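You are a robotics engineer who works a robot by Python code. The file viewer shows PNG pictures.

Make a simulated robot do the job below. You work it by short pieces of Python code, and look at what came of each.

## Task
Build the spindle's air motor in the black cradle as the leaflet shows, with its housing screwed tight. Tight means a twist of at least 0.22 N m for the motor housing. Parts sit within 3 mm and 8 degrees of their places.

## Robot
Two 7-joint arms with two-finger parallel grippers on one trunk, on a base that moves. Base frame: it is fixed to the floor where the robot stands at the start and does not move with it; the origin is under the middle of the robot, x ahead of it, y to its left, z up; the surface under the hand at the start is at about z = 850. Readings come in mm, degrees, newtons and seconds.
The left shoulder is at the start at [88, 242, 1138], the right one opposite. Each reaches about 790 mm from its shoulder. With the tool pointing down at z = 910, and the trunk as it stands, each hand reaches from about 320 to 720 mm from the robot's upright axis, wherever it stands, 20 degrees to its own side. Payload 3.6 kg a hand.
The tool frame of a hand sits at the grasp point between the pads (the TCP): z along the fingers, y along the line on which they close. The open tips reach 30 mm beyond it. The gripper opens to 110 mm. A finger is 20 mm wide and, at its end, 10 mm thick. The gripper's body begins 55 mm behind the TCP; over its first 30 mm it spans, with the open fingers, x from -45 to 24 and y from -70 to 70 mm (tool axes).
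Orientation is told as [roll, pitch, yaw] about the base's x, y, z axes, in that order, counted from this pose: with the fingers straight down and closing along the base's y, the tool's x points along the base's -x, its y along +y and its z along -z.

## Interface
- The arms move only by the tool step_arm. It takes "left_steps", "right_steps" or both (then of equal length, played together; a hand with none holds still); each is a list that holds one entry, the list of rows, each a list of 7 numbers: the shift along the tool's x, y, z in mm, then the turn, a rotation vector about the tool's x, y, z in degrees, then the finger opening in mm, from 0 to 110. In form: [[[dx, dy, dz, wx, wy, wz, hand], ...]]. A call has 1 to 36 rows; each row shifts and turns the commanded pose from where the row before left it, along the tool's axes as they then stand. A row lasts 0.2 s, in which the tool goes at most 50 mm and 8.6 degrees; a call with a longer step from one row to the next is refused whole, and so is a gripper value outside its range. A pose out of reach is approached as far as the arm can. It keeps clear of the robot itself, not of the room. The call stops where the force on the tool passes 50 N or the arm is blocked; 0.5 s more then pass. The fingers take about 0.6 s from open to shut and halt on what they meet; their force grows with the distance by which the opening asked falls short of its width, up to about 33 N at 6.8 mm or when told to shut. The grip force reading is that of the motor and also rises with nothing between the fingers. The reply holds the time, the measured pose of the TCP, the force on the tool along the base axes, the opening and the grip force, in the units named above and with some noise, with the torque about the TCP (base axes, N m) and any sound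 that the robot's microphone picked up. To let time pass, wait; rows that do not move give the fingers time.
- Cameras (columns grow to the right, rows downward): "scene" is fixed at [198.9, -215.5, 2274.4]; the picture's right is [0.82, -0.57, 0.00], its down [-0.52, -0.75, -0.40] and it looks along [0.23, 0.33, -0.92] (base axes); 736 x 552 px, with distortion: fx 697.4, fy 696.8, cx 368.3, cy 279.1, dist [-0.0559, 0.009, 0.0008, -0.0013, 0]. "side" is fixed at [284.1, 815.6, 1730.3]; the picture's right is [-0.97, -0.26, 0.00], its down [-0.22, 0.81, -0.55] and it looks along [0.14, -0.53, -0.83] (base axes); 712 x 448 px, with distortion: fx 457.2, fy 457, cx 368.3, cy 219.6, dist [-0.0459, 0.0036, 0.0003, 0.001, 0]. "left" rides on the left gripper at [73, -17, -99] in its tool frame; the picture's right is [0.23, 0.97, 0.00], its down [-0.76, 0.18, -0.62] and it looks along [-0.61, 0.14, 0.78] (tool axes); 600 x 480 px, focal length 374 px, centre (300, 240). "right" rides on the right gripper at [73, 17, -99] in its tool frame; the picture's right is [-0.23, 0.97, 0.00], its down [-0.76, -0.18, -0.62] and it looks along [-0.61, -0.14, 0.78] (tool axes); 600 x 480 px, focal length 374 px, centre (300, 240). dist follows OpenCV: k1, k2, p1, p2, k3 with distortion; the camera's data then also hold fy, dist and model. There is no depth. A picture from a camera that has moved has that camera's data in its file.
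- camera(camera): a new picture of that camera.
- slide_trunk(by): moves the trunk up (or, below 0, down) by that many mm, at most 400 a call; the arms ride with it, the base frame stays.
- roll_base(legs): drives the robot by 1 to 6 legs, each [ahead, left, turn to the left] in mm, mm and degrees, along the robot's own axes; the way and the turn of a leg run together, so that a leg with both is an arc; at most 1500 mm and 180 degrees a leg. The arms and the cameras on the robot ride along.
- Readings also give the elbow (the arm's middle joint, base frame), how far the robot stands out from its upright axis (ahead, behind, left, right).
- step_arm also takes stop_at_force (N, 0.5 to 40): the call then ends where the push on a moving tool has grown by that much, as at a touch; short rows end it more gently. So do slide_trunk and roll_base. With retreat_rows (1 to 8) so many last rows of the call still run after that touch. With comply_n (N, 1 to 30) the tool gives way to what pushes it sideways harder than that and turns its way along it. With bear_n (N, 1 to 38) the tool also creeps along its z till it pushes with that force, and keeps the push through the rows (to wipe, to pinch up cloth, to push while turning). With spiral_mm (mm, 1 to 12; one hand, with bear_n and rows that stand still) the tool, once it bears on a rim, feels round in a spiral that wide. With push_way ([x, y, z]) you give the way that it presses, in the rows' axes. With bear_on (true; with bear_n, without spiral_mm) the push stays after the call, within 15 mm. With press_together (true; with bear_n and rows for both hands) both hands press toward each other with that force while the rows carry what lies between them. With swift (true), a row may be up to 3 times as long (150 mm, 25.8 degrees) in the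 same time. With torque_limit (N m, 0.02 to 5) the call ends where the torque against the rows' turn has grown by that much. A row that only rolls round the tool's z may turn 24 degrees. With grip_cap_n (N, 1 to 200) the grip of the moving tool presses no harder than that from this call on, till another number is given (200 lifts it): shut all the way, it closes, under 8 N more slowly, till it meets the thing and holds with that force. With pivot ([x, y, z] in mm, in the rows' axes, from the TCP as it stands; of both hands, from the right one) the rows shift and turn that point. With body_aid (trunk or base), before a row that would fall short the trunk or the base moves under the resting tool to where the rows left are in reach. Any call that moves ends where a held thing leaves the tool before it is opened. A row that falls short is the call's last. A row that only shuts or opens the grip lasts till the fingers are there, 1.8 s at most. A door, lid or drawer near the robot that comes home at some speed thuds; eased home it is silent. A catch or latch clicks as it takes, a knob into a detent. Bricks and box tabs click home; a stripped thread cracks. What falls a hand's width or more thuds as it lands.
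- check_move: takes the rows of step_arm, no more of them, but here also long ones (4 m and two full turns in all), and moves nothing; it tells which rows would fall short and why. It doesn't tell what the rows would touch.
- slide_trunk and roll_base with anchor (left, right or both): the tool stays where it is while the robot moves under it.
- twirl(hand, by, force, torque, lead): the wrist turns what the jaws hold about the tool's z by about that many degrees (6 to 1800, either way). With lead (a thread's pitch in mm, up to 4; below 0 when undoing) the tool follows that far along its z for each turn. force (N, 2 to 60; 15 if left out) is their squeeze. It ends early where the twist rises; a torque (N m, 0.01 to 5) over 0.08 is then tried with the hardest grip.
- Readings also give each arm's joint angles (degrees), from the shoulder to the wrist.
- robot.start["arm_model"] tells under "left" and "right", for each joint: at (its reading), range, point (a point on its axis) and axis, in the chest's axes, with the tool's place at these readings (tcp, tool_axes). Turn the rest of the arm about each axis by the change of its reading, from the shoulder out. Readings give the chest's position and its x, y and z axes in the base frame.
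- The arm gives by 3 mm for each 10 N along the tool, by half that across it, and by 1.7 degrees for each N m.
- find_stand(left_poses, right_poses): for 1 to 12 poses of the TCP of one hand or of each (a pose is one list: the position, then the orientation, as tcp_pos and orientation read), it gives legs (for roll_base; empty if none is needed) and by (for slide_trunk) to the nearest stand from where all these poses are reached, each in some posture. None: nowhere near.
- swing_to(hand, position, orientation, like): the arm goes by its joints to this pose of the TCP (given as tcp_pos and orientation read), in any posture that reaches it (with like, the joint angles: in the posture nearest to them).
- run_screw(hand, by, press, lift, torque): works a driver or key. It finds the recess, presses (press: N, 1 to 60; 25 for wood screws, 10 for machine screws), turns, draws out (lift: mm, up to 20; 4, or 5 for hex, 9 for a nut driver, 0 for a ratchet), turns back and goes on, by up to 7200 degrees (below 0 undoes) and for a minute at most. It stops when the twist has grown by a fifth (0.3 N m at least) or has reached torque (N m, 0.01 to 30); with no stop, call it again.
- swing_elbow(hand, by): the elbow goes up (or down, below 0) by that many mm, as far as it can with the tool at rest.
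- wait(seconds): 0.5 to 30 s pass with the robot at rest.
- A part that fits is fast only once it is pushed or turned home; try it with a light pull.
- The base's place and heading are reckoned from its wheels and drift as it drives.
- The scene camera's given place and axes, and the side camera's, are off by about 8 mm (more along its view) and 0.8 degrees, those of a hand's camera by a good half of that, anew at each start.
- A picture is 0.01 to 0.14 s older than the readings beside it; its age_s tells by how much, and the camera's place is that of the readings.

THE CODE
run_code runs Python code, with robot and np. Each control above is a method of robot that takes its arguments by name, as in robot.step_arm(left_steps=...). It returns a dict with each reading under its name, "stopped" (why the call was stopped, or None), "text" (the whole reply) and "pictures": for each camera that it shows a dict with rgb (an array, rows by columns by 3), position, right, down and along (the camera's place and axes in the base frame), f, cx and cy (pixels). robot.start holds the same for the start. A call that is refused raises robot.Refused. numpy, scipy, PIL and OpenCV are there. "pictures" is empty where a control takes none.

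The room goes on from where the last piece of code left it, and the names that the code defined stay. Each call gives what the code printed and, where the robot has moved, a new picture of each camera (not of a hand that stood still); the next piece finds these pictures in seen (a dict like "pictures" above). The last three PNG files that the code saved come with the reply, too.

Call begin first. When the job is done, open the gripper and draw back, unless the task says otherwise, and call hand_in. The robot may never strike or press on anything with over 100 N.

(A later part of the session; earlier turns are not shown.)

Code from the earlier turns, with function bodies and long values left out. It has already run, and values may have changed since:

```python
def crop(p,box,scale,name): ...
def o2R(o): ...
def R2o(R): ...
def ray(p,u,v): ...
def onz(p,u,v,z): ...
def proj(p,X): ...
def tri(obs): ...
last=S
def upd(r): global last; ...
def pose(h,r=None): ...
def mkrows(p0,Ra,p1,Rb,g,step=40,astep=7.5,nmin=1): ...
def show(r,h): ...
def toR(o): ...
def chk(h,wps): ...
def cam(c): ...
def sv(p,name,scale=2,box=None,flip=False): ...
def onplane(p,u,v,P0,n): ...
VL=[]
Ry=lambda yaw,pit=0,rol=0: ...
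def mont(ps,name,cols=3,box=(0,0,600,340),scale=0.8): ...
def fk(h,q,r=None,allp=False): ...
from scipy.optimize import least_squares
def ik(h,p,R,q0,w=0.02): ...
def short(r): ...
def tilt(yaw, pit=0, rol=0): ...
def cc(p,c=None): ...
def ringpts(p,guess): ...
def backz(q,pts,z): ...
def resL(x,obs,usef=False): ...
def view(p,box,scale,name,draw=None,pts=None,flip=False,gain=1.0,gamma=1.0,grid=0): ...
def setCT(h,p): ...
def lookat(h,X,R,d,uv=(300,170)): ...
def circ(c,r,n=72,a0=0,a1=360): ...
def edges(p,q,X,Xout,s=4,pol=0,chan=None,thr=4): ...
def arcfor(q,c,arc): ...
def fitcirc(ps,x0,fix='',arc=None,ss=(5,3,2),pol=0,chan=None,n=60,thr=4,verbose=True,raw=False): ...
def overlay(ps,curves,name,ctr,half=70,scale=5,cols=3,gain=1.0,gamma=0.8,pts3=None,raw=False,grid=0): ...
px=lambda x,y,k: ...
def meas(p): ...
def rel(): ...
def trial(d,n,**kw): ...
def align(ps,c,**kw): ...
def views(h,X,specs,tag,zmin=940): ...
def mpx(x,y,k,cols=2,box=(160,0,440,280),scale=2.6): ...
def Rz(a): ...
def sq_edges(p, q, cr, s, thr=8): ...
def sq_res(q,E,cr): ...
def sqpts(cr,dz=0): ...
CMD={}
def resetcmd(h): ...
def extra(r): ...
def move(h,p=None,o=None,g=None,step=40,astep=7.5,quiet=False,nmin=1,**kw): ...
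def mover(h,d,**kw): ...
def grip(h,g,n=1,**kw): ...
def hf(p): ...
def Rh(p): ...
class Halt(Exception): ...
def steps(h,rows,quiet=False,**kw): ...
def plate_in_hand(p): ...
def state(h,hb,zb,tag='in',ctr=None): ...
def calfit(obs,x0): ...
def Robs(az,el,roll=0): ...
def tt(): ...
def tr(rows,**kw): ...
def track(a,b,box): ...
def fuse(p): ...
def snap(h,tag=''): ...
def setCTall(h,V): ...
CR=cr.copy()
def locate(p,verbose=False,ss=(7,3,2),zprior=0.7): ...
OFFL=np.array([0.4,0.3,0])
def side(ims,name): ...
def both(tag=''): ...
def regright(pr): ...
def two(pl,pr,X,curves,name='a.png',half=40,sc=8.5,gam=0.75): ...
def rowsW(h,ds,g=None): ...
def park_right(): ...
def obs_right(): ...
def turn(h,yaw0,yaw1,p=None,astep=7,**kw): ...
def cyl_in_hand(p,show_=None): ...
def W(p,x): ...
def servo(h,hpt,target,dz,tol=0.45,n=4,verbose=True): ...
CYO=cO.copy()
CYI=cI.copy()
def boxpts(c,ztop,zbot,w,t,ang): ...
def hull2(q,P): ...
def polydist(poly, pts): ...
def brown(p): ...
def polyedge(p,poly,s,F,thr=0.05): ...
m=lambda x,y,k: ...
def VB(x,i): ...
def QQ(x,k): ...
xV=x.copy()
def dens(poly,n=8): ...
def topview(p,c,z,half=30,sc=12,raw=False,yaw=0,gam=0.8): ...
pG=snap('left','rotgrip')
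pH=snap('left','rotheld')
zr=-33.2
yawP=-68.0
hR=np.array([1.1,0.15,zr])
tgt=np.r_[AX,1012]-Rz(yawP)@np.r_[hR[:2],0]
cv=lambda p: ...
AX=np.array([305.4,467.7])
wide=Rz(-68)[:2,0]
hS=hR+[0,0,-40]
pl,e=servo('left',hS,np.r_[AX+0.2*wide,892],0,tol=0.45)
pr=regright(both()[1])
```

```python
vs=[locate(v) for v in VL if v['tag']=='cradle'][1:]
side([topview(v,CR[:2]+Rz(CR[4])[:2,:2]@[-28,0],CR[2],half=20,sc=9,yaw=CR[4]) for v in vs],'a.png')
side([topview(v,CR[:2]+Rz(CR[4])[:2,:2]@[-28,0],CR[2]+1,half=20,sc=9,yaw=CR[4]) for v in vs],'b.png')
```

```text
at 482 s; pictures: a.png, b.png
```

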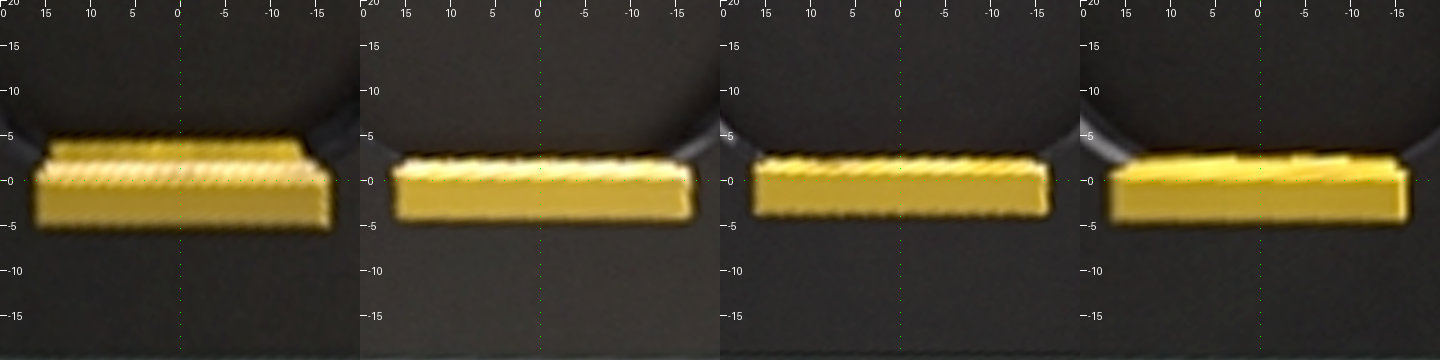

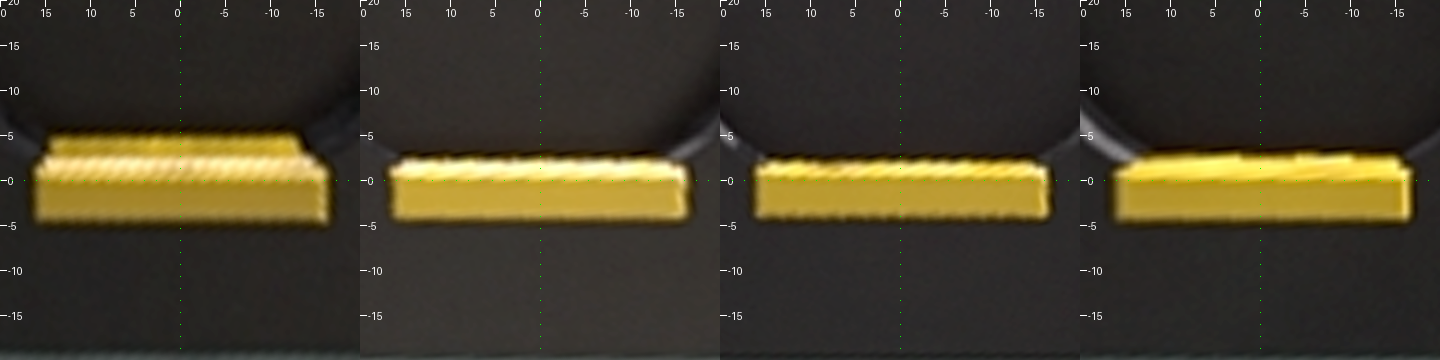

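```python
def CW(P): return np.array(P,float)@Rz(CR[4]).T+CR[:3]
def seg(a,b,n,out):
    X=np.linspace(a,b,n); return CW(X),CW(X+np.array(out))
EXTRA=[]   # (circle xyzr, arc) of parts in place
def feats(q):
    F=[]
    for k in range(4):
        n=Rz(90*k)[:,0]; t=Rz(90*k)[:,1]
        facing=(q['position']-CW(n*CR[3]))@(Rz(CR[4])@n)>0
        dz=np.array([0,0,-CR[5] if facing else 0])
        F.append((*seg(n*CR[3]-t*44+dz,n*CR[3]+t*44+dz,36,n),dict(pol=1,thr=14),0.4 if facing else 1,'s%d'%k))
    y=dict(pol=-1,chan=[0.5,0.5,-1],thr=25)
    F.append((*seg([-32.4,-15,0.9],[-32.4,15,0.9],16,[-1,0,0]),y,0.7,'yo'))
    F.append((*seg([-31.6,16.25,0.9],[-28.8,16.25,0.9],5,[0,1,0]),y,1,'yl'))
    F.append((*seg([-31.6,-16.35,0.9],[-28.8,-16.35,0.9],5,[0,-1,0]),y,1,'yr'))
    for i,(c,arc) in enumerate(EXTRA):
        a0,a1=arcfor(q,c,arc); F.append((circ(c,c[3],60,a0,a1),circ(c,c[3]+1,60,a0,a1),dict(thr=5),0.8,'c%d'%i))
    return F
def locate(p,verbose=False,ss=(4.5,2.5,2),zprior=None,prior=0.7):
    q0=cc(p); off=np.zeros(3); F=feats(q0)
    for s in ss:
        q=dict(q0,position=q0['position']+off); Xs=[];Es=[];Ns=[];Ws=[];L=[]
        for X,Xo,kw,w,name in F:
            e,idx=edges(p,q,X,Xo,s,**kw)
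            if not len(e): continue
            uv=proj(q,X); tg=np.gradient(uv,axis=0); nn=np.stack([tg[:,1],-tg[:,0]],1); nn/=np.linalg.norm(nn,axis=1)[:,None]
            Xs.append(X[idx]);Es.append(e);Ns.append(nn[idx]);Ws.append(np.full(len(e),w));L+=[name]*len(e)
        Xs,Es,Ns,Ws=map(np.concatenate,(Xs,Es,Ns,Ws)); L=np.array(L)
        rs=lambda o:((proj(dict(q0,position=q0['position']+o),Xs)-Es)*Ns).sum(1)
        for it in range(8):
            r_=rs(off); sc=1.5 if (s==ss[0] and it<4) else 0.6
            w=Ws/(1+(r_/sc)**2)
            J=np.stack([(rs(off+0.05*np.eye(3)[k])-r_)/0.05 for k in range(3)],1)
            A=(J*w[:,None]).T@J/8/0.4**2+np.eye(3)/prior**2; b=-(J*w[:,None]).T@r_/8/0.4**2-off/prior**2
            off=off+np.linalg.solve(A,b)
    if verbose: print('locate off',off,{k:int((np.abs(rs(off))[L==k]<0.7).sum()) for k in sorted(set(L.tolist()))})
    return dict(p,position=p['position']+off,tcp=p['tcp']+off)
def regright(pr): return locate(pr,False,ss=(6,3,2),prior=1.5)
def both(tag=''):
    pl=locate(snap('left',tag),True); 
    pr=dict(cam('right')); pr['tcp'],pr['R']=pose('right'); pr['hand']='right'; fuse(pr)
    return pl,pr
EXTRA[:]=[(CYO,None),(CYI,None)]
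for v in VL[-8:]:
    p=locate(v,True); print('   ',W(p,hS)-np.r_[AX,892])
pl=p; pr=locate(both()[1],True,ss=(6,3,2),prior=1.5)
two(pl,pr,W(pl,hR+[0,0,-15]),cv(pl),half=60,sc=5.8)
```

```text
locate off [-0.17  0.23  0.55] {'c0': 36, 'c1': 30, 's0': 36, 's2': 32, 's3': 13, 'yo': 0, 'yr': 0}
    [-0.86  1.41 46.71]
locate off [-0.05  1.31  0.14] {'c0': 37, 'c1': 5, 's0': 36, 's2': 35, 's3': 13, 'yo': 0, 'yr': 0}
    [ 0.57 -2.26 19.75]
locate off [-0.41 -0.29  0.75] {'c0': 37, 'c1': 13, 's0': 36, 's2': 34, 's3': 12, 'yo': 0, 'yr': 0}
    [ 0.7  -1.11 20.61]
locate off [-0.16  1.4   0.19] {'c0': 37, 'c1': 10, 's0': 36, 's2': 33, 's3': 11, 'yo': 0, 'yr': 0}
    [ 0.66 -1.37  2.39]
locate off [-0.67  0.42  0.46] {'c0': 33, 'c1': 6, 's0': 36, 's2': 34, 's3': 11, 'yo': 0, 'yr': 0}
    [ 0.75 -0.3  -0.33]
locate off [-0.62  0.5   0.52] {'c0': 34, 'c1': 11, 's0': 36, 's2': 35, 's3': 10, 'yo': 0, 'yr': 0}
    [ 0.4   0.18 -0.58]
locate off [-0.46  0.55 -0.36] {'c0': 34, 'c1': 8, 's0': 36, 's2': 34, 's3': 11, 'yo': 0, 'yr': 0}
    [-0.99 -0.71 -0.05]
locate off [-0.45  0.5  -0.32] {'c0': 34, 'c1': 8, 's0': 36, 's2': 35, 's3': 11, 'yo': 0, 'yr': 0}
    [-0.99 -0.67 -0.01]
locate off [-0.45  0.51 -0.32] {'c0': 34, 'c1': 8, 's0': 36, 's2': 33, 's3': 11, 'yo': 0, 'yr': 0}
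locate off [-0.17  0.9  -0.31] {'c0': 15, 'c1': 32, 's0': 32, 's1': 13, 's3': 20, 'yr': 0}
at 483 s; pictures: scene, side, a.png
```

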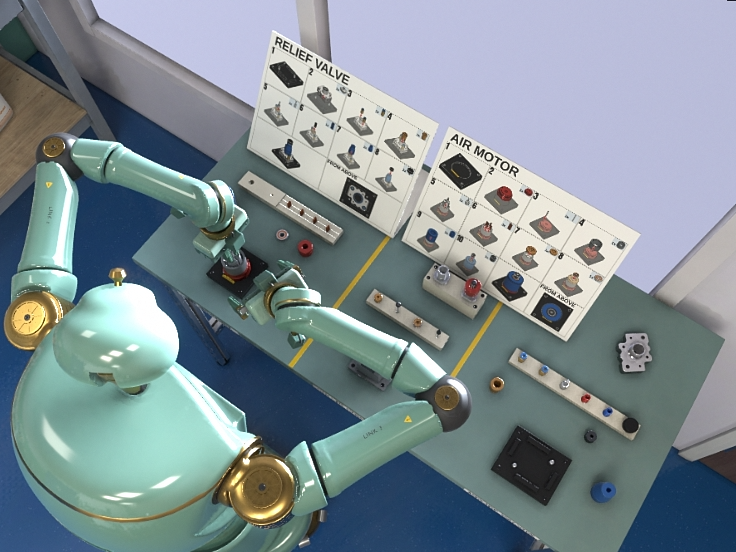

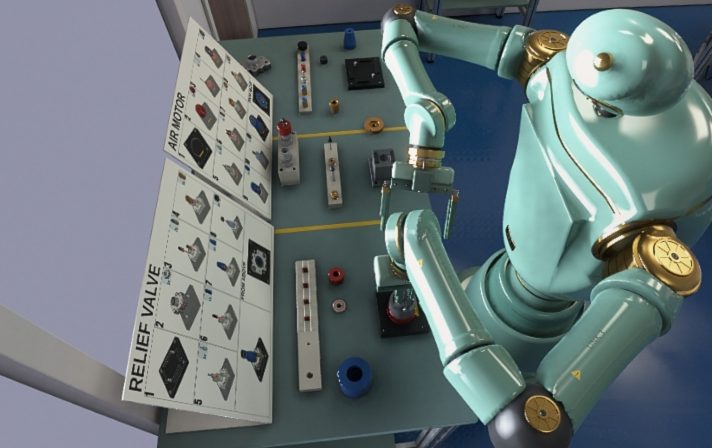

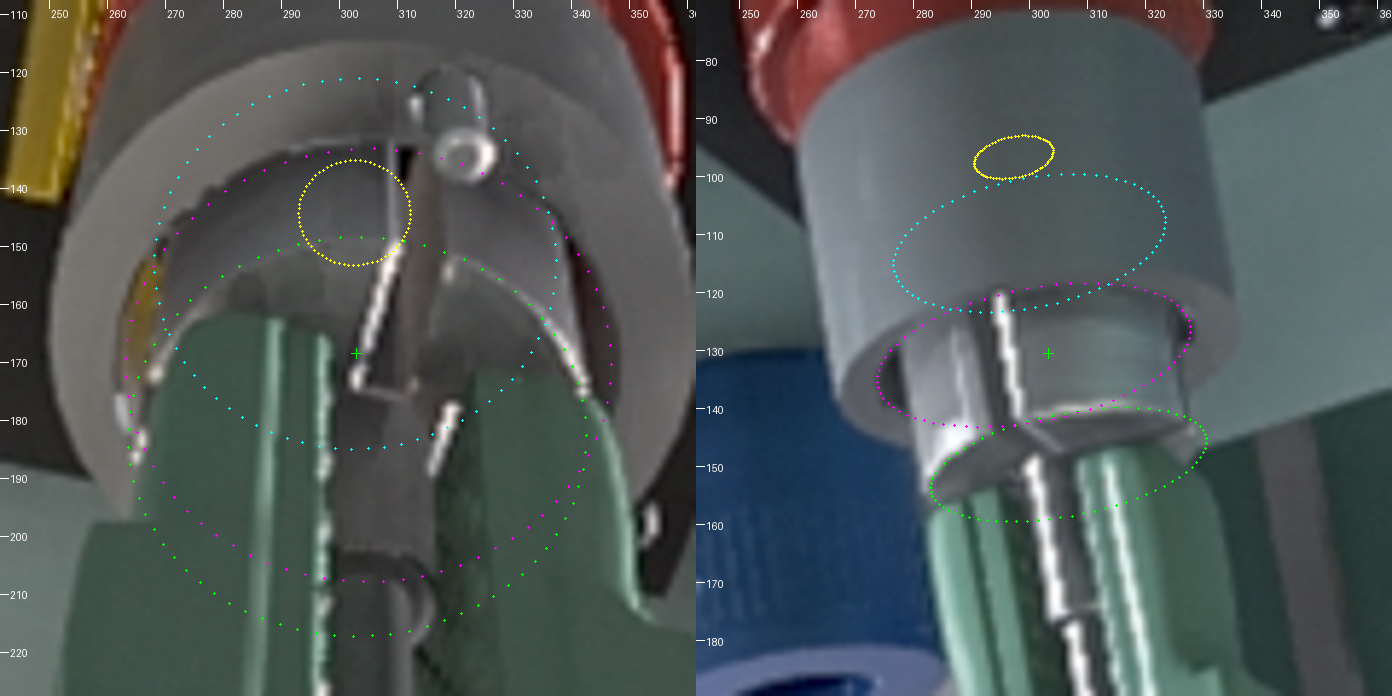

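```python
r=steps('left',rowsW('left',[(0.8,0.5,-1)]+[(0,0,-1)]*20),stop_at_force=7)
pl,pr=both(); pr=regright(pr); print('rotor top',W(pl,hR)-np.r_[AX,918],last['left_mean force'])
two(pl,pr,W(pl,hR),cv(pl)[:1]+cv(pl)[3:],half=60,sc=5.8)
```

```text
left t=487.1 pos [304.7 468.6 950.3] ori [  0.    0.1 -67.8] F [-1.9 -0.2 -0.5] M [-0.06  0.12  0.01] w 9.3 gf 33.6 stop: stopped in row 19 (left hand): the force on the tool changed by as much as was asked; the commanded pose now lies on the row's line, as far along as the tool got
   >> stopped in row 19 (left hand): the force on the tool changed by as much as was asked; the commanded pose now lies on the row's line, as far along as the tool got
locate off [0.18 0.73 0.7 ] {'c0': 28, 'c1': 12, 's0': 35, 's2': 36, 's3': 10, 'yo': 0, 'yr': 0}
rotor top [ 0.24  0.69 -0.21] [-1.32, -0.96, -1.25]
at 488 s; pictures: scene, left, side, a.png
```

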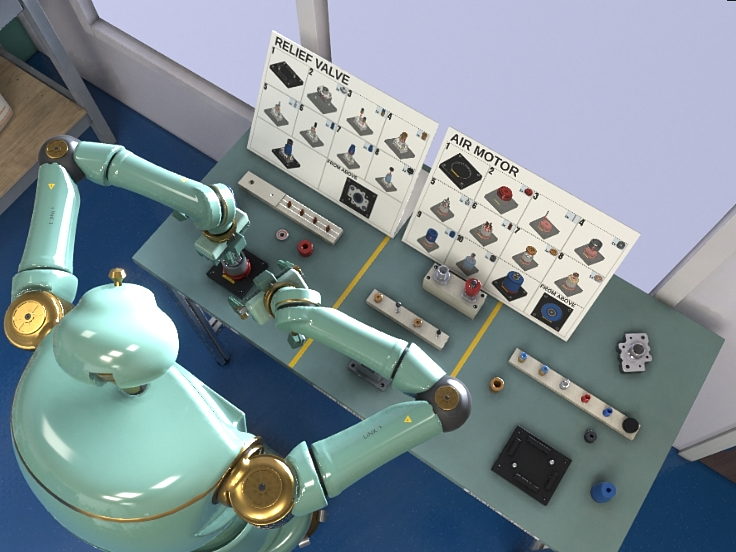

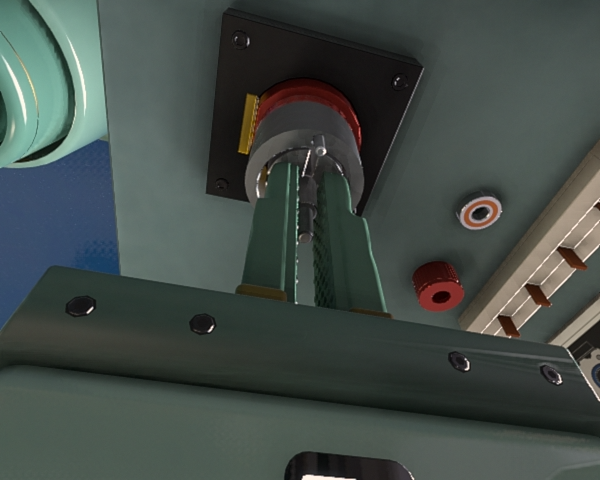

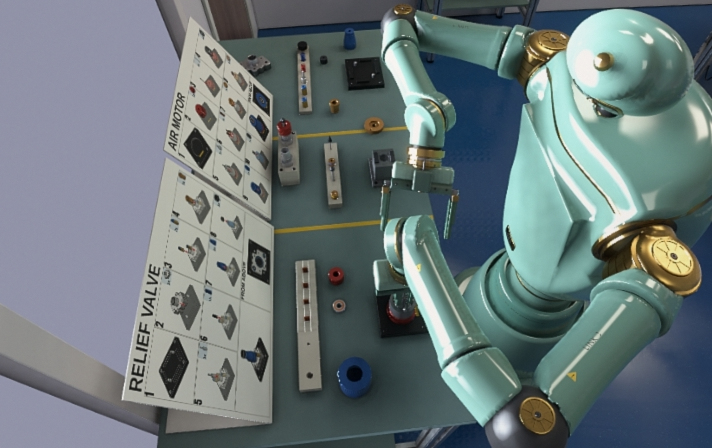

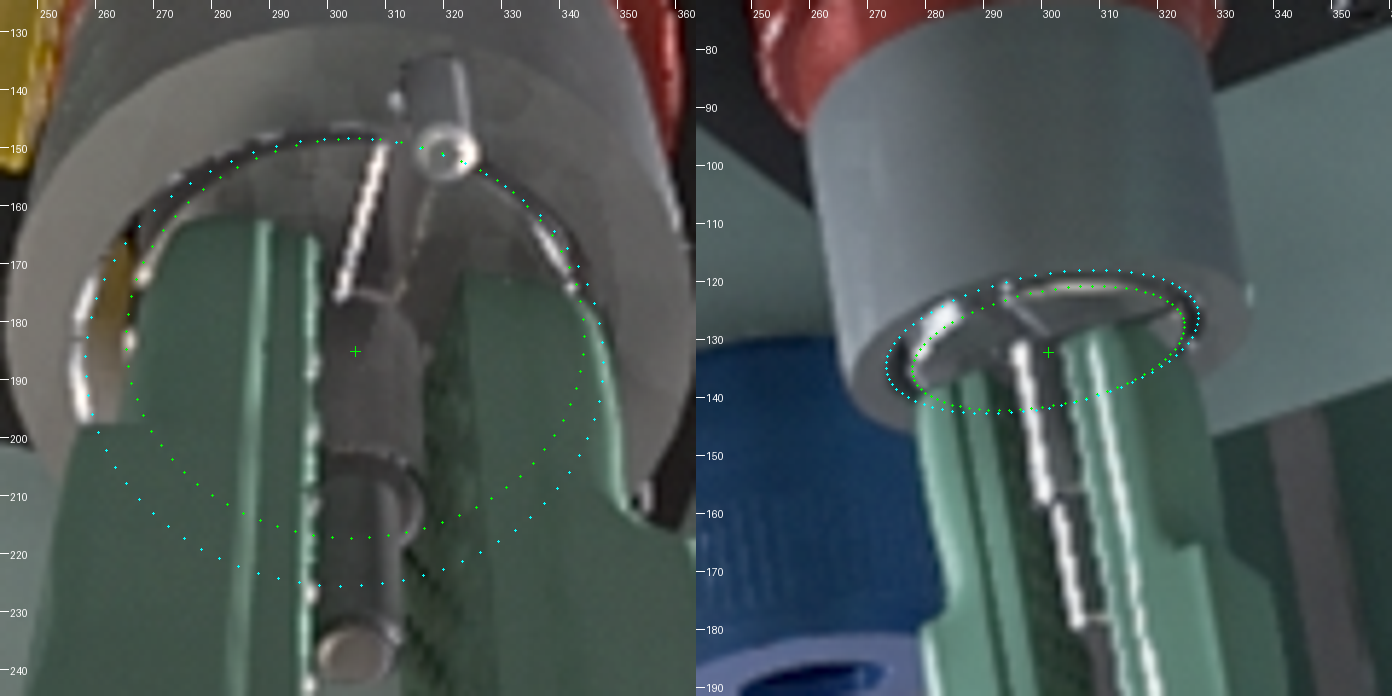

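```python
r=steps('left',[[0,0,0,0,0,0,0]]*6,bear_n=10,comply_n=3)
pl=locate(snap('left')); print('rotor top',W(pl,hR)-np.r_[AX,918],last['left_mean force'])
r=grip('left',22)
r=mover('left',[0,0,45],step=8,quiet=True)
r=grip('left',90,quiet=True)
def look_axis(yaws,z=918,d=195,pit=0):
    ps=views('left',[*AX,z],[(tilt(y,pit),d,(300,125)) for y in yaws],'asm',zmin=z+68)
    return [locate(p,True) for p in ps]
ps=look_axis([-68,-158,-68,22])
side([topview(p,AX,917.8,half=27,sc=9,yaw=22) for p in (ps[0],ps[1],ps[3])],'a.png')
```

```text
left t=489.0 pos [304.6 468.6 950.2] ori [  0.    0.  -67.8] F [-3.5  0.7  8.3] M [-0.06  0.09  0.03] w 9.3 gf 33.4 stop: None
rotor top [-0.39  0.45 -0.38] [-2.66, 0.61, 8.43]
left t=490.5 pos [306.4 468.5 949.5] ori [ -0.1  -0.1 -67.8] F [ 0.3 -0.1 -1.4] M [ 0.01 -0.03  0.03] w 22.1 gf 0.1 stop: None
left t=504.1 pos [313.8 475.6 989.3] ori [ 0.1  0.2 22. ] F [-0.2 -0.3 -0.1] M [ 0.    0.   -0.02] w 89.7 gf 0.1 stop: None
[129.2, 37.8, -115.5, 117.4, 132.8, -88.2, 98.4]
locate off [-0.74 -0.44  1.16] {'c0': 50, 'c1': 33, 's0': 36, 's1': 0, 's2': 31, 's3': 22, 'yo': 0, 'yr': 0}
locate off [-0.94  0.47  0.21] {'c0': 40, 'c1': 30, 's1': 24, 's2': 21, 's3': 36}
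locate off [-0.95  0.63  0.88] {'c0': 52, 'c1': 32, 's0': 36, 's2': 28, 's3': 21, 'yo': 0, 'yr': 0}
locate off [0.16 0.06 0.21] {'c0': 40, 'c1': 42, 's0': 20, 's1': 28, 's3': 30, 'yr': 0}
at 504 s; pictures: scene, left, side, a.png
```

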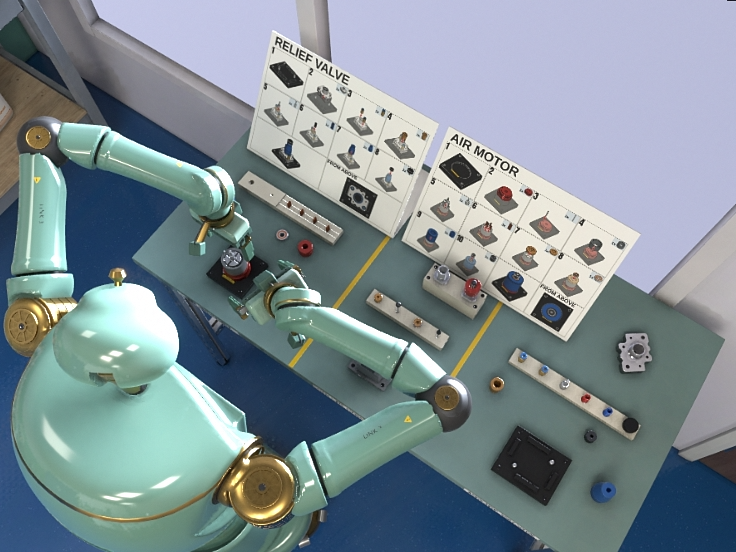

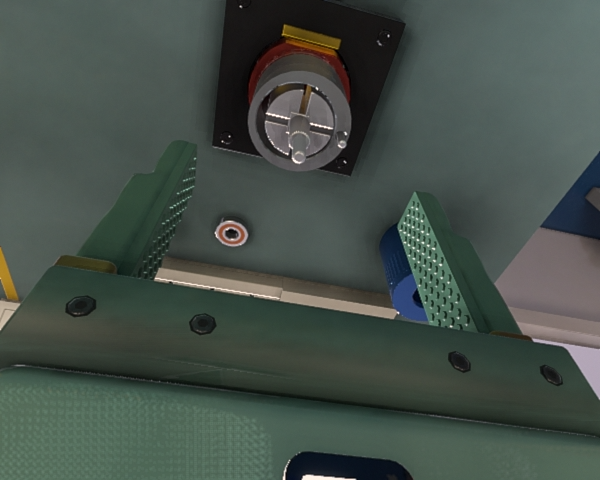

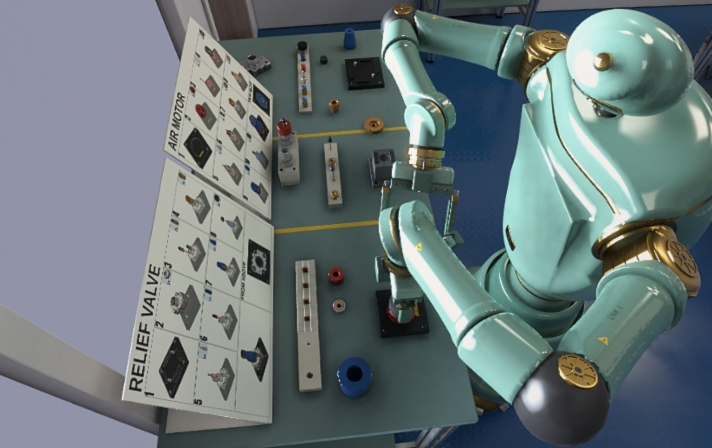

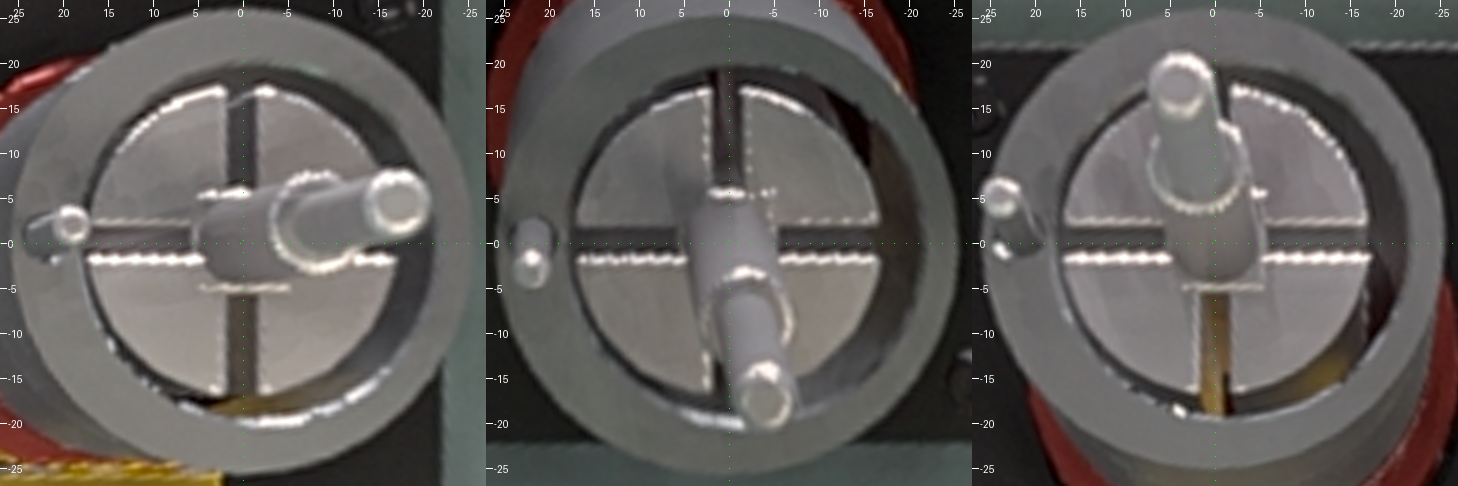

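```python
RC=AX+Rz(22)[:2,:2]@[0.35,0.15]; ZR=917.8
VPOS=xV[:8].reshape(4,2).copy(); VZ=883.1; VW=10.3; VT=2.8; VL_=29.0
def vane_fit(p,x0,ztop,zbot,raw=True,ang=0):
    q=hf(p); F=brown(p); x=np.array(x0[:2],float)
    B=lambda x: boxpts(x,ztop,zbot,9.9,2.7,ang)
    for s in (5,3,2.5):
        e=polyedge(p,hull2(q,B(x)),s,F)
        so=least_squares(lambda y: polydist(hull2(q,B(y)),e),x,loss='cauchy',f_scale=0.5); x=so.x
    return x,hull2(q,B(x)),len(e),np.median(np.abs(so.fun))
def vane_pre(i,xoff):
    t=np.r_[VPOS[i],0]-Rz(22)@(OFFL+[xoff,0,0])
    z=max(CMD['left'][0][2],990)
    move('left',[*CMD['left'][0][:2],z],g=15,quiet=True)
    move('left',[t[0],t[1],z-20],Ry(22),g=15,quiet=True)
    move('left',[t[0],t[1],920],Ry(22),step=15,quiet=True)
    p=snap('left','vpre'); zt=CMD['left'][0][2]
    x,h,n,mad=vane_fit(p,OFFL+[xoff,0,0],VZ-zt,865.9-zt); print('vane in hand',x,n,mad)
    d=Rz(22)@np.r_[x-OFFL[:2]-[xoff,0],0]
    move('left',np.r_[CMD['left'][0][:2],903]+d*0.8,Ry(22),step=4,stop_at_force=4,quiet=True)
    p=snap('left','vpre'); zt=(CMD['left'][0][2]*2+p['tcp'][2])/3
    x,h,n,mad=vane_fit(p,OFFL+[xoff,0,0],VZ-zt,865.9-zt); print('vane in hand',x,n,mad,'z',zt,last['left_mean force'])
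    return p,x,zt,h
p,xv,zt,h=vane_pre(0,-6)
view(p,(265,130,345,230),9,'a.png',draw=[dens(h,6)],grid=10,gamma=0.8);
```

```text
vane in hand [-5.3  -0.48] 55 0.3743908380832228
vane in hand [-6.72 -0.43] 61 0.3918583024909018 z 903.0472002617784 [0.36, 0.14, 0.04]
at 510 s; pictures: scene, left, side, a.png
```

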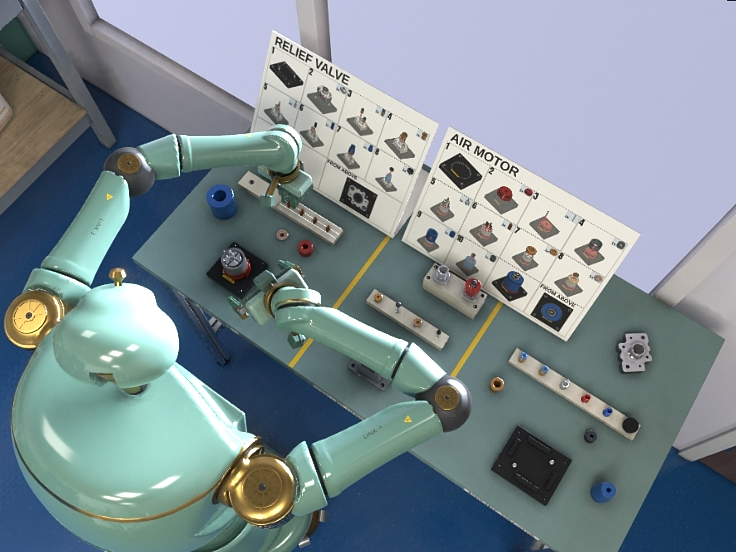

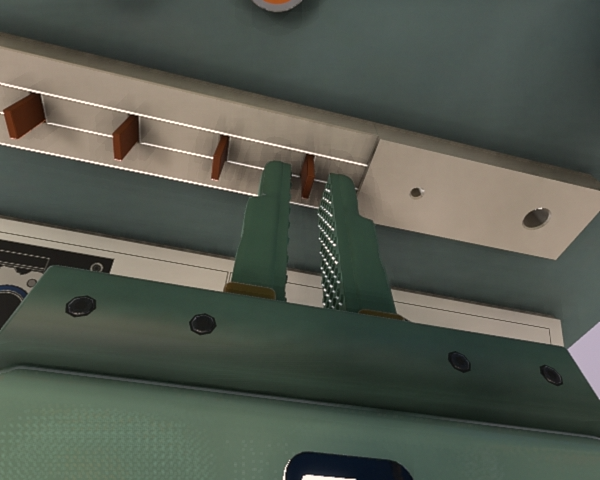

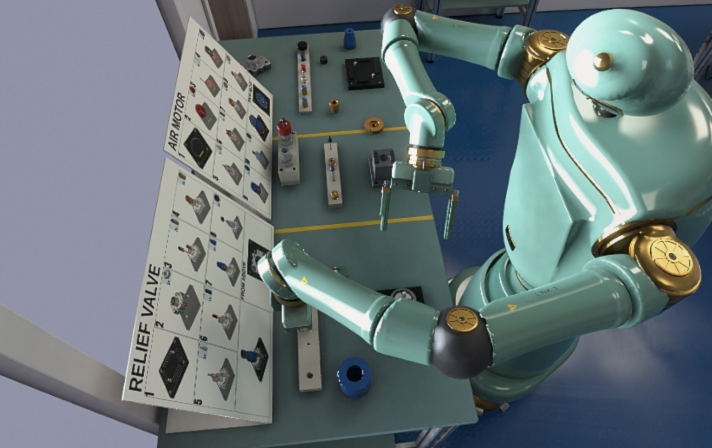

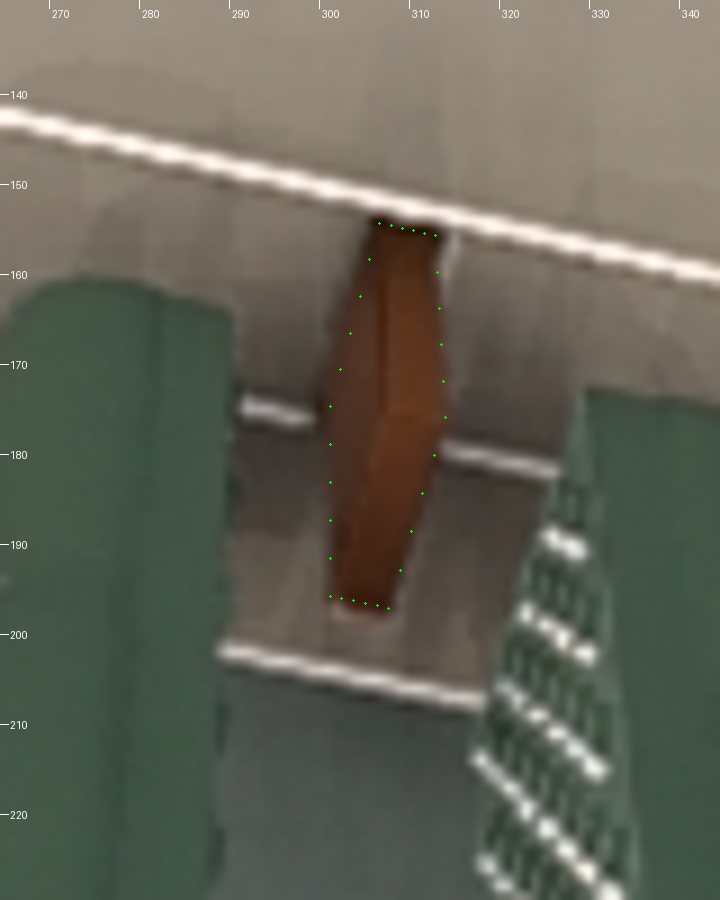

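```python
def vane_take():
    grip('left',8,quiet=True); grip('left',0,quiet=True); r=grip('left',0,n=2,quiet=True)
    pG=snap('left','vgrip'); print('grip',last['left_gripper_width'],last['left_mean force'])
    r=mover('left',[0,0,20],step=3,stop_at_force=12,quiet=True)
    pH=snap('left','vheld'); print('lifted',last['left_gripper_width'],last['left_mean force'])
    return pG,pH
def vane_carry(hv,theta,yaw,rad=11.3,dz=8):
    """hv: vane's bottom centre in the hand"""
    tgt=np.r_[RC+rad*Rz(theta)[:2,0],ZR]
    t=tgt-Rz(yaw)@hv
    zc=954+6-hv[2]
    move('left',[*(CMD['left'][0][:2]+[-40,-10]),zc],step=20,quiet=True)
    move('left',[t[0],t[1],zc],Ry(yaw),step=20,quiet=True)
    move('left',t+[0,0,dz+14],Ry(yaw),step=8,quiet=True,stop_at_force=4)
    return tgt
pG,pH=vane_take()
hv=np.array([xv[0],0.15,VZ-zt-VL_])
tgt=vane_carry(hv,22,22,rad=12.0)
pl,pr=both(); pr=regright(pr); print(W(pl,hv)-tgt)
def vbox(p,hv):
    P=boxpts(hv,hv[2]+VL_,hv[2],10.6,2.8,0); P=p['tcp']+P@Rh(p).T
    return np.concatenate([dens(P[4:],6),dens(P[[0,4]],12),dens(P[[1,5]],12),dens(P[[2,6]],12),dens(P[[3,7]],12)])
def slotpts(theta): return np.concatenate([np.r_[RC,ZR]+(Rz(theta)@np.stack([np.linspace(5.3,17,8),np.full(8,s*2.1),np.zeros(8)])).T for s in(1,-1)])
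two(pl,pr,W(pl,hv)+[0,0,0],[vbox(pl,hv),np.concatenate([slotpts(22+90*k) for k in range(4)])],half=45,sc=7.8)
```

```text
grip 1.8 [0.7, 0.13, 0.12]
lifted 1.8 [-0.12, 0.1, 0.43]
locate off [ 1.12 -0.51  0.53] {'c0': 36, 'c1': 41, 's0': 23, 's1': 29, 's3': 21, 'yo': 1, 'yr': 0}
[ 1.46  0.23 22.79]
at 520 s; pictures: scene, left, side, a.png
```

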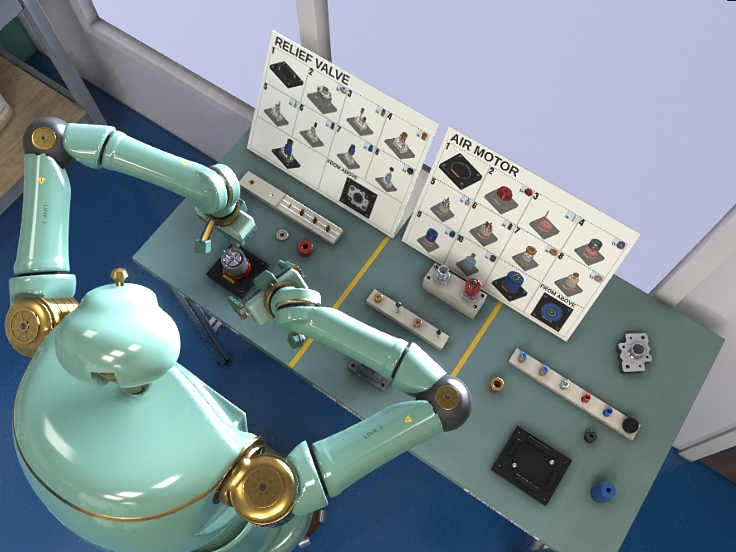

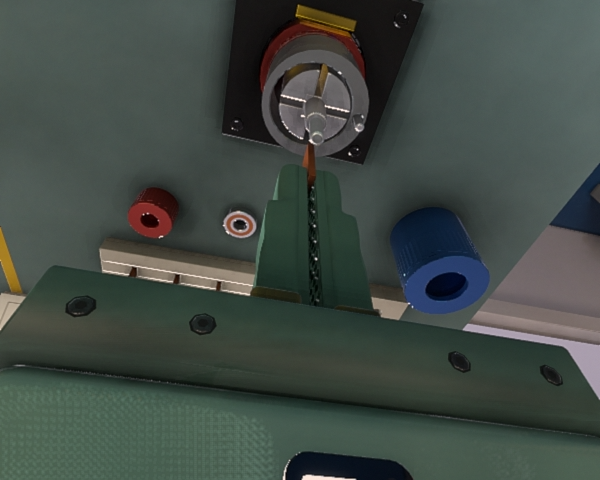

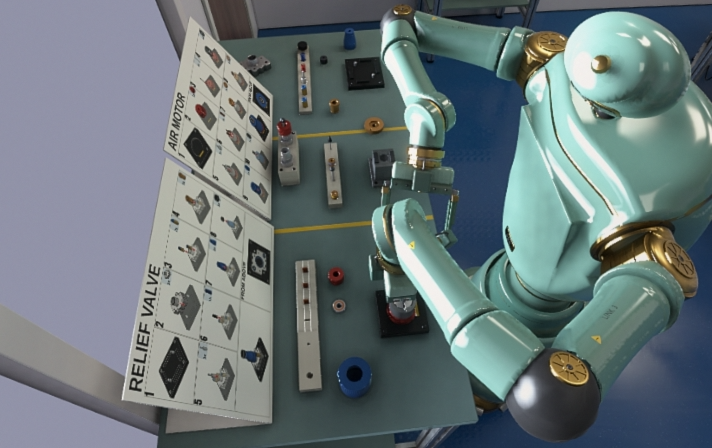

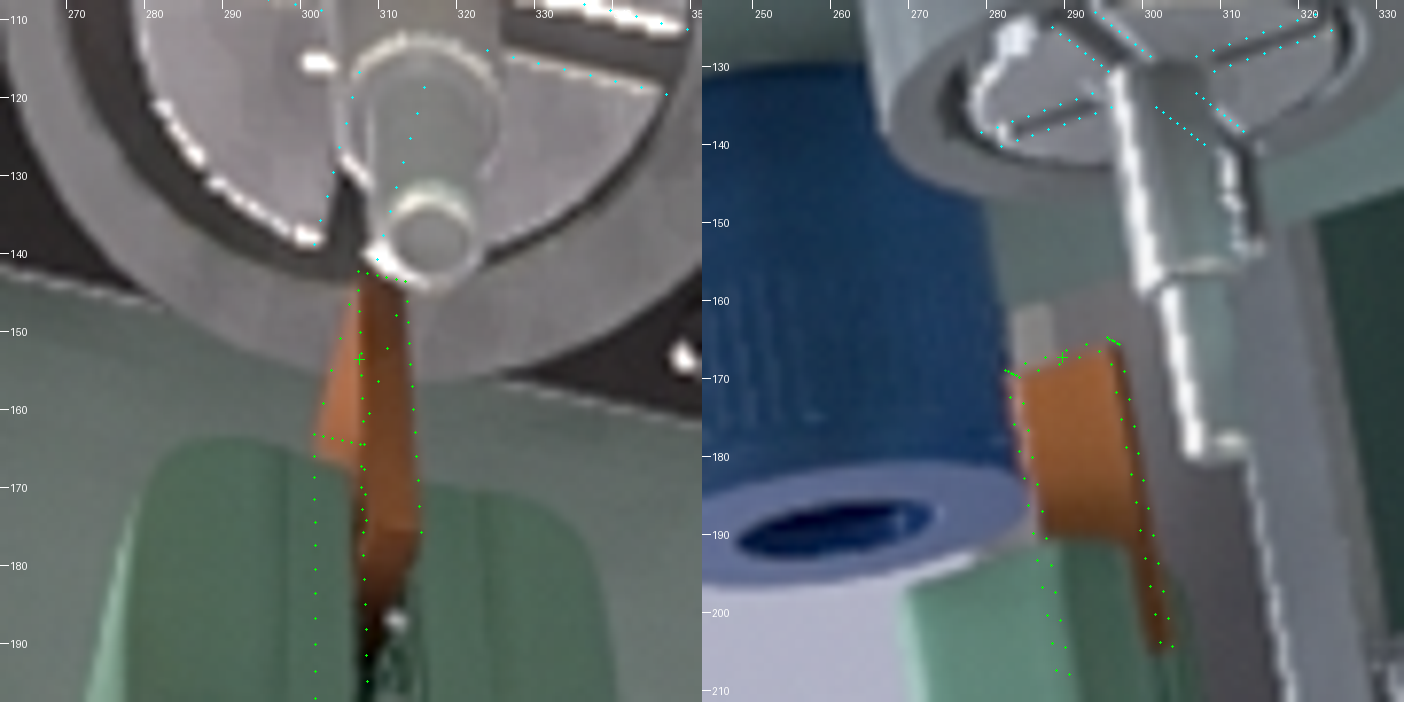

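```python
hv=np.array([xv[0],0.25,VZ-zt-VL_])
def slot_servo(hv,tgt,theta,dz=2.0,tolt=0.3,tolr=0.7,n=6):
    R=Rz(theta)
    for i in range(n):
        pl=locate(snap('left')); e=W(pl,hv)-tgt-[0,0,dz]; el=R.T@e
        print('  radial %.2f tang %.2f z %.2f'%tuple(el),last['left_mean force'])
        if abs(el[1])<tolt and abs(el[0])<tolr and abs(el[2])<1.0: break
        if i==n-1: break
        g=1.0 if (np.hypot(*e[:2])>1.5 or i==0) else 0.6
        d=-e*np.array([g,g,1 if abs(e[2])>1.5 else 0.6])
        if np.linalg.norm(d)<1.3: steps('left',rowsW('left',[d+[0,0,1.5],(0,0,0),(0,0,-1.5)]),quiet=True)
        elif abs(d[2])>5: steps('left',rowsW('left',[[d[0],d[1],0]]+[[0,0,d[2]/5]]*5),quiet=True,stop_at_force=4)
        else: steps('left',rowsW('left',[d/2,d/2]),quiet=True)
    return pl,e
pl,e=slot_servo(hv,tgt,22)
r=steps('left',rowsW('left',[(0,0,-1)]*8),stop_at_force=3)
pl,pr=both(); pr=regright(pr); print(Rz(-22)@(W(pl,hv)-tgt),last['left_mean force'])
two(pl,pr,tgt+[0,0,5],[vbox(pl,hv),np.concatenate([slotpts(22+90*k) for k in range(4)])],half=45,sc=7.8)
```

```text
radial 1.42 tang -0.24 z 20.88 [-0.02, 0.06, 0.17]
  radial -1.11 tang 1.20 z -0.08 [-0.16, 0.41, -0.14]
  radial 0.21 tang -0.04 z -0.79 [0.07, 0.03, 0.04]
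left t=525.1 pos [322.9 473.9 960.1] ori [ 0.1 -0.2 22.1] F [-0.2  1.   0.7] M [ 0.06  0.01 -0.02] w 1.8 gf 33.0 stop: None
locate off [ 0.9   0.09 -0.16] {'c0': 25, 'c1': 37, 's0': 18, 's1': 34, 's3': 25, 'yl': 1, 'yo': 0, 'yr': 0}
[ 0.17 -1.12 -6.83] [-0.31, 1.51, 0.39]
at 526 s; pictures: scene, left, side, a.png
```

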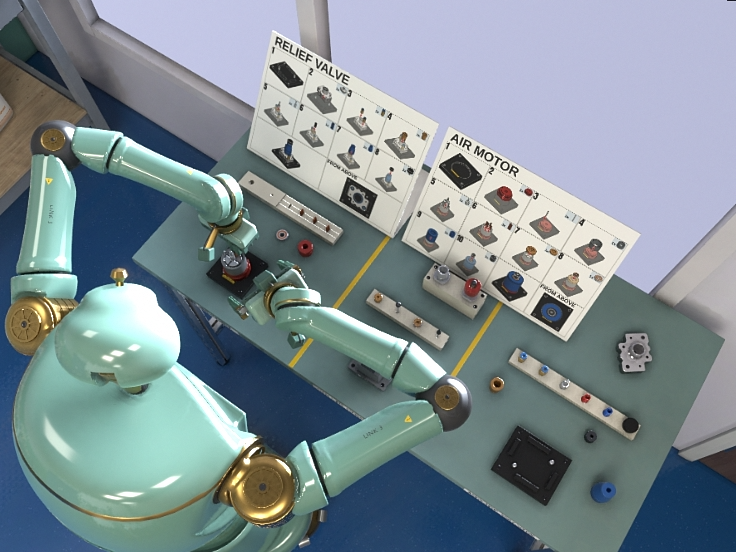

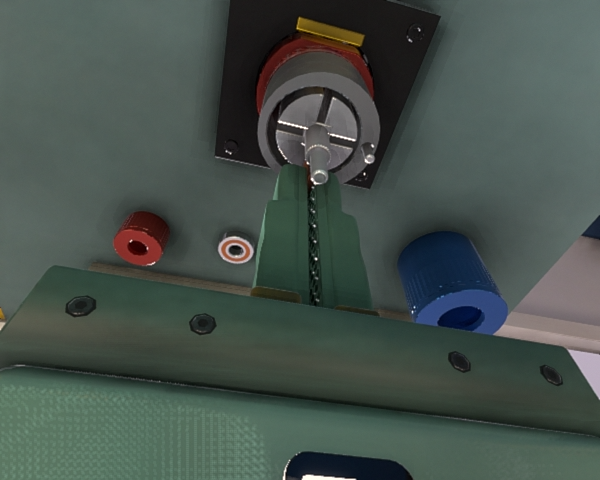

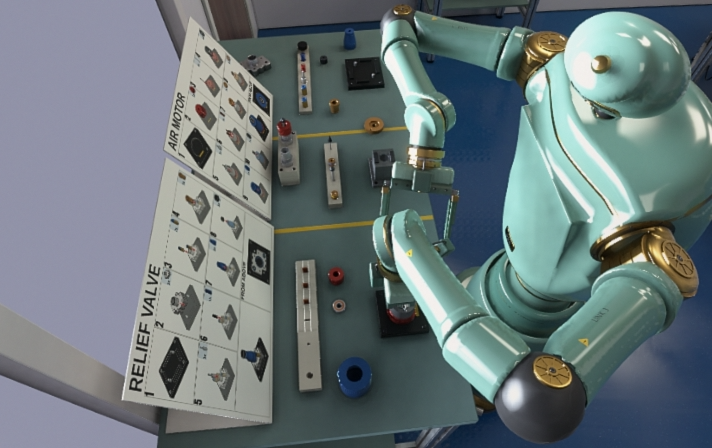

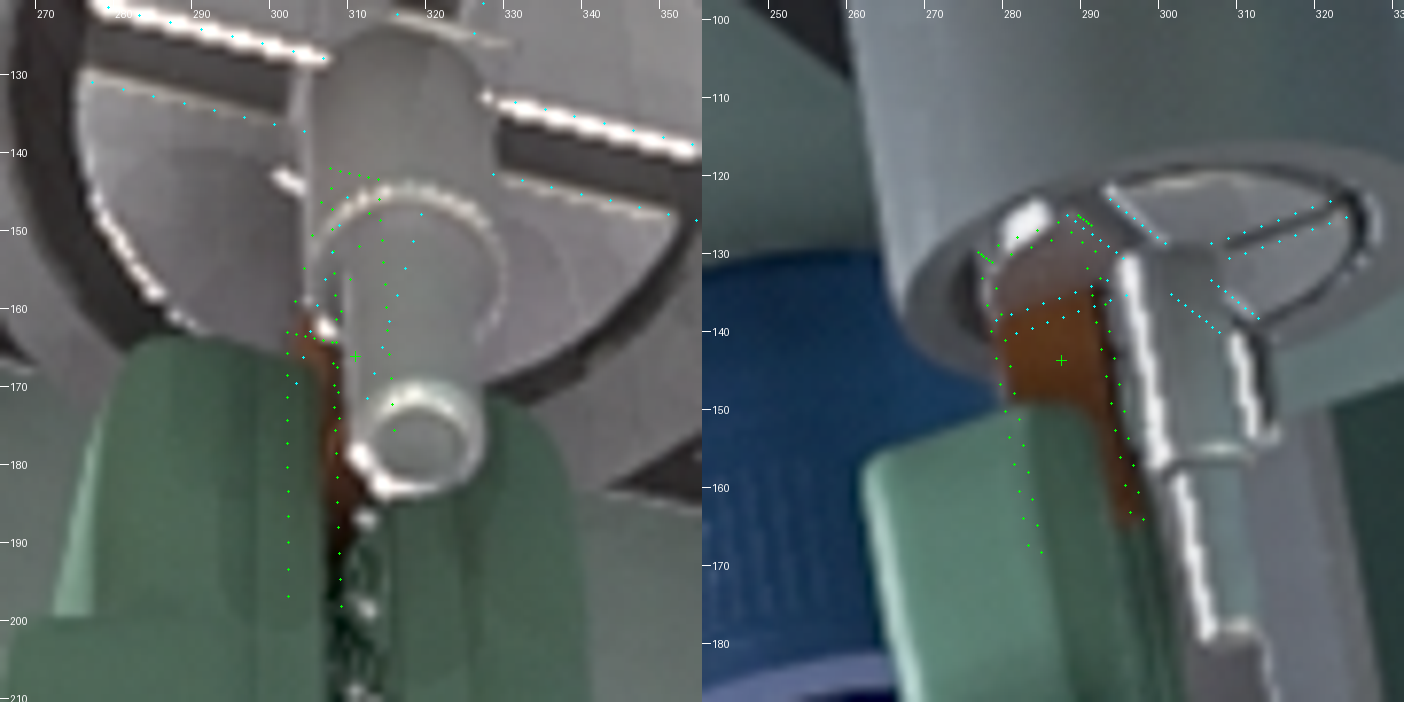

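```python
def vane_finish(hv,tgt,ztip=920.3):
    pl=locate(snap('left')); e=W(pl,hv)-tgt
    dz=pl['tcp'][2]-30-ztip; n=int(max(1,round(dz)))
    r=steps('left',rowsW('left',[(-e[0]*0.5,-e[1]*0.5,-dz/n)]+[(0,0,-dz/n)]*(n-1)),stop_at_force=5,quiet=True)
    pl=locate(snap('left')); print('deep',W(pl,hv)-tgt,last['left_mean force'])
    return pl
def vane_release():
    grip('left',8,quiet=True); grip('left',8,n=3,quiet=True)
    mover('left',[0,0,38],step=6,quiet=True,stop_at_force=5)
pl=vane_finish(hv,tgt)
vane_release()
pl,pr=both(); pr=regright(pr)
side([topview(pl,RC,ZR,half=27,sc=12,yaw=22),view(pr,(260,105,345,190),7.6,None,gamma=0.7,flip=True)],'a.png')
```

```text
deep [  0.42   0.13 -17.57] [0.03, -0.15, -0.17]
locate off [ 0.48 -0.42  0.17] {'c0': 38, 'c1': 46, 's0': 22, 's1': 33, 's3': 28, 'yl': 0, 'yo': 3, 'yr': 0}
at 533 s; pictures: scene, left, side, a.png
```

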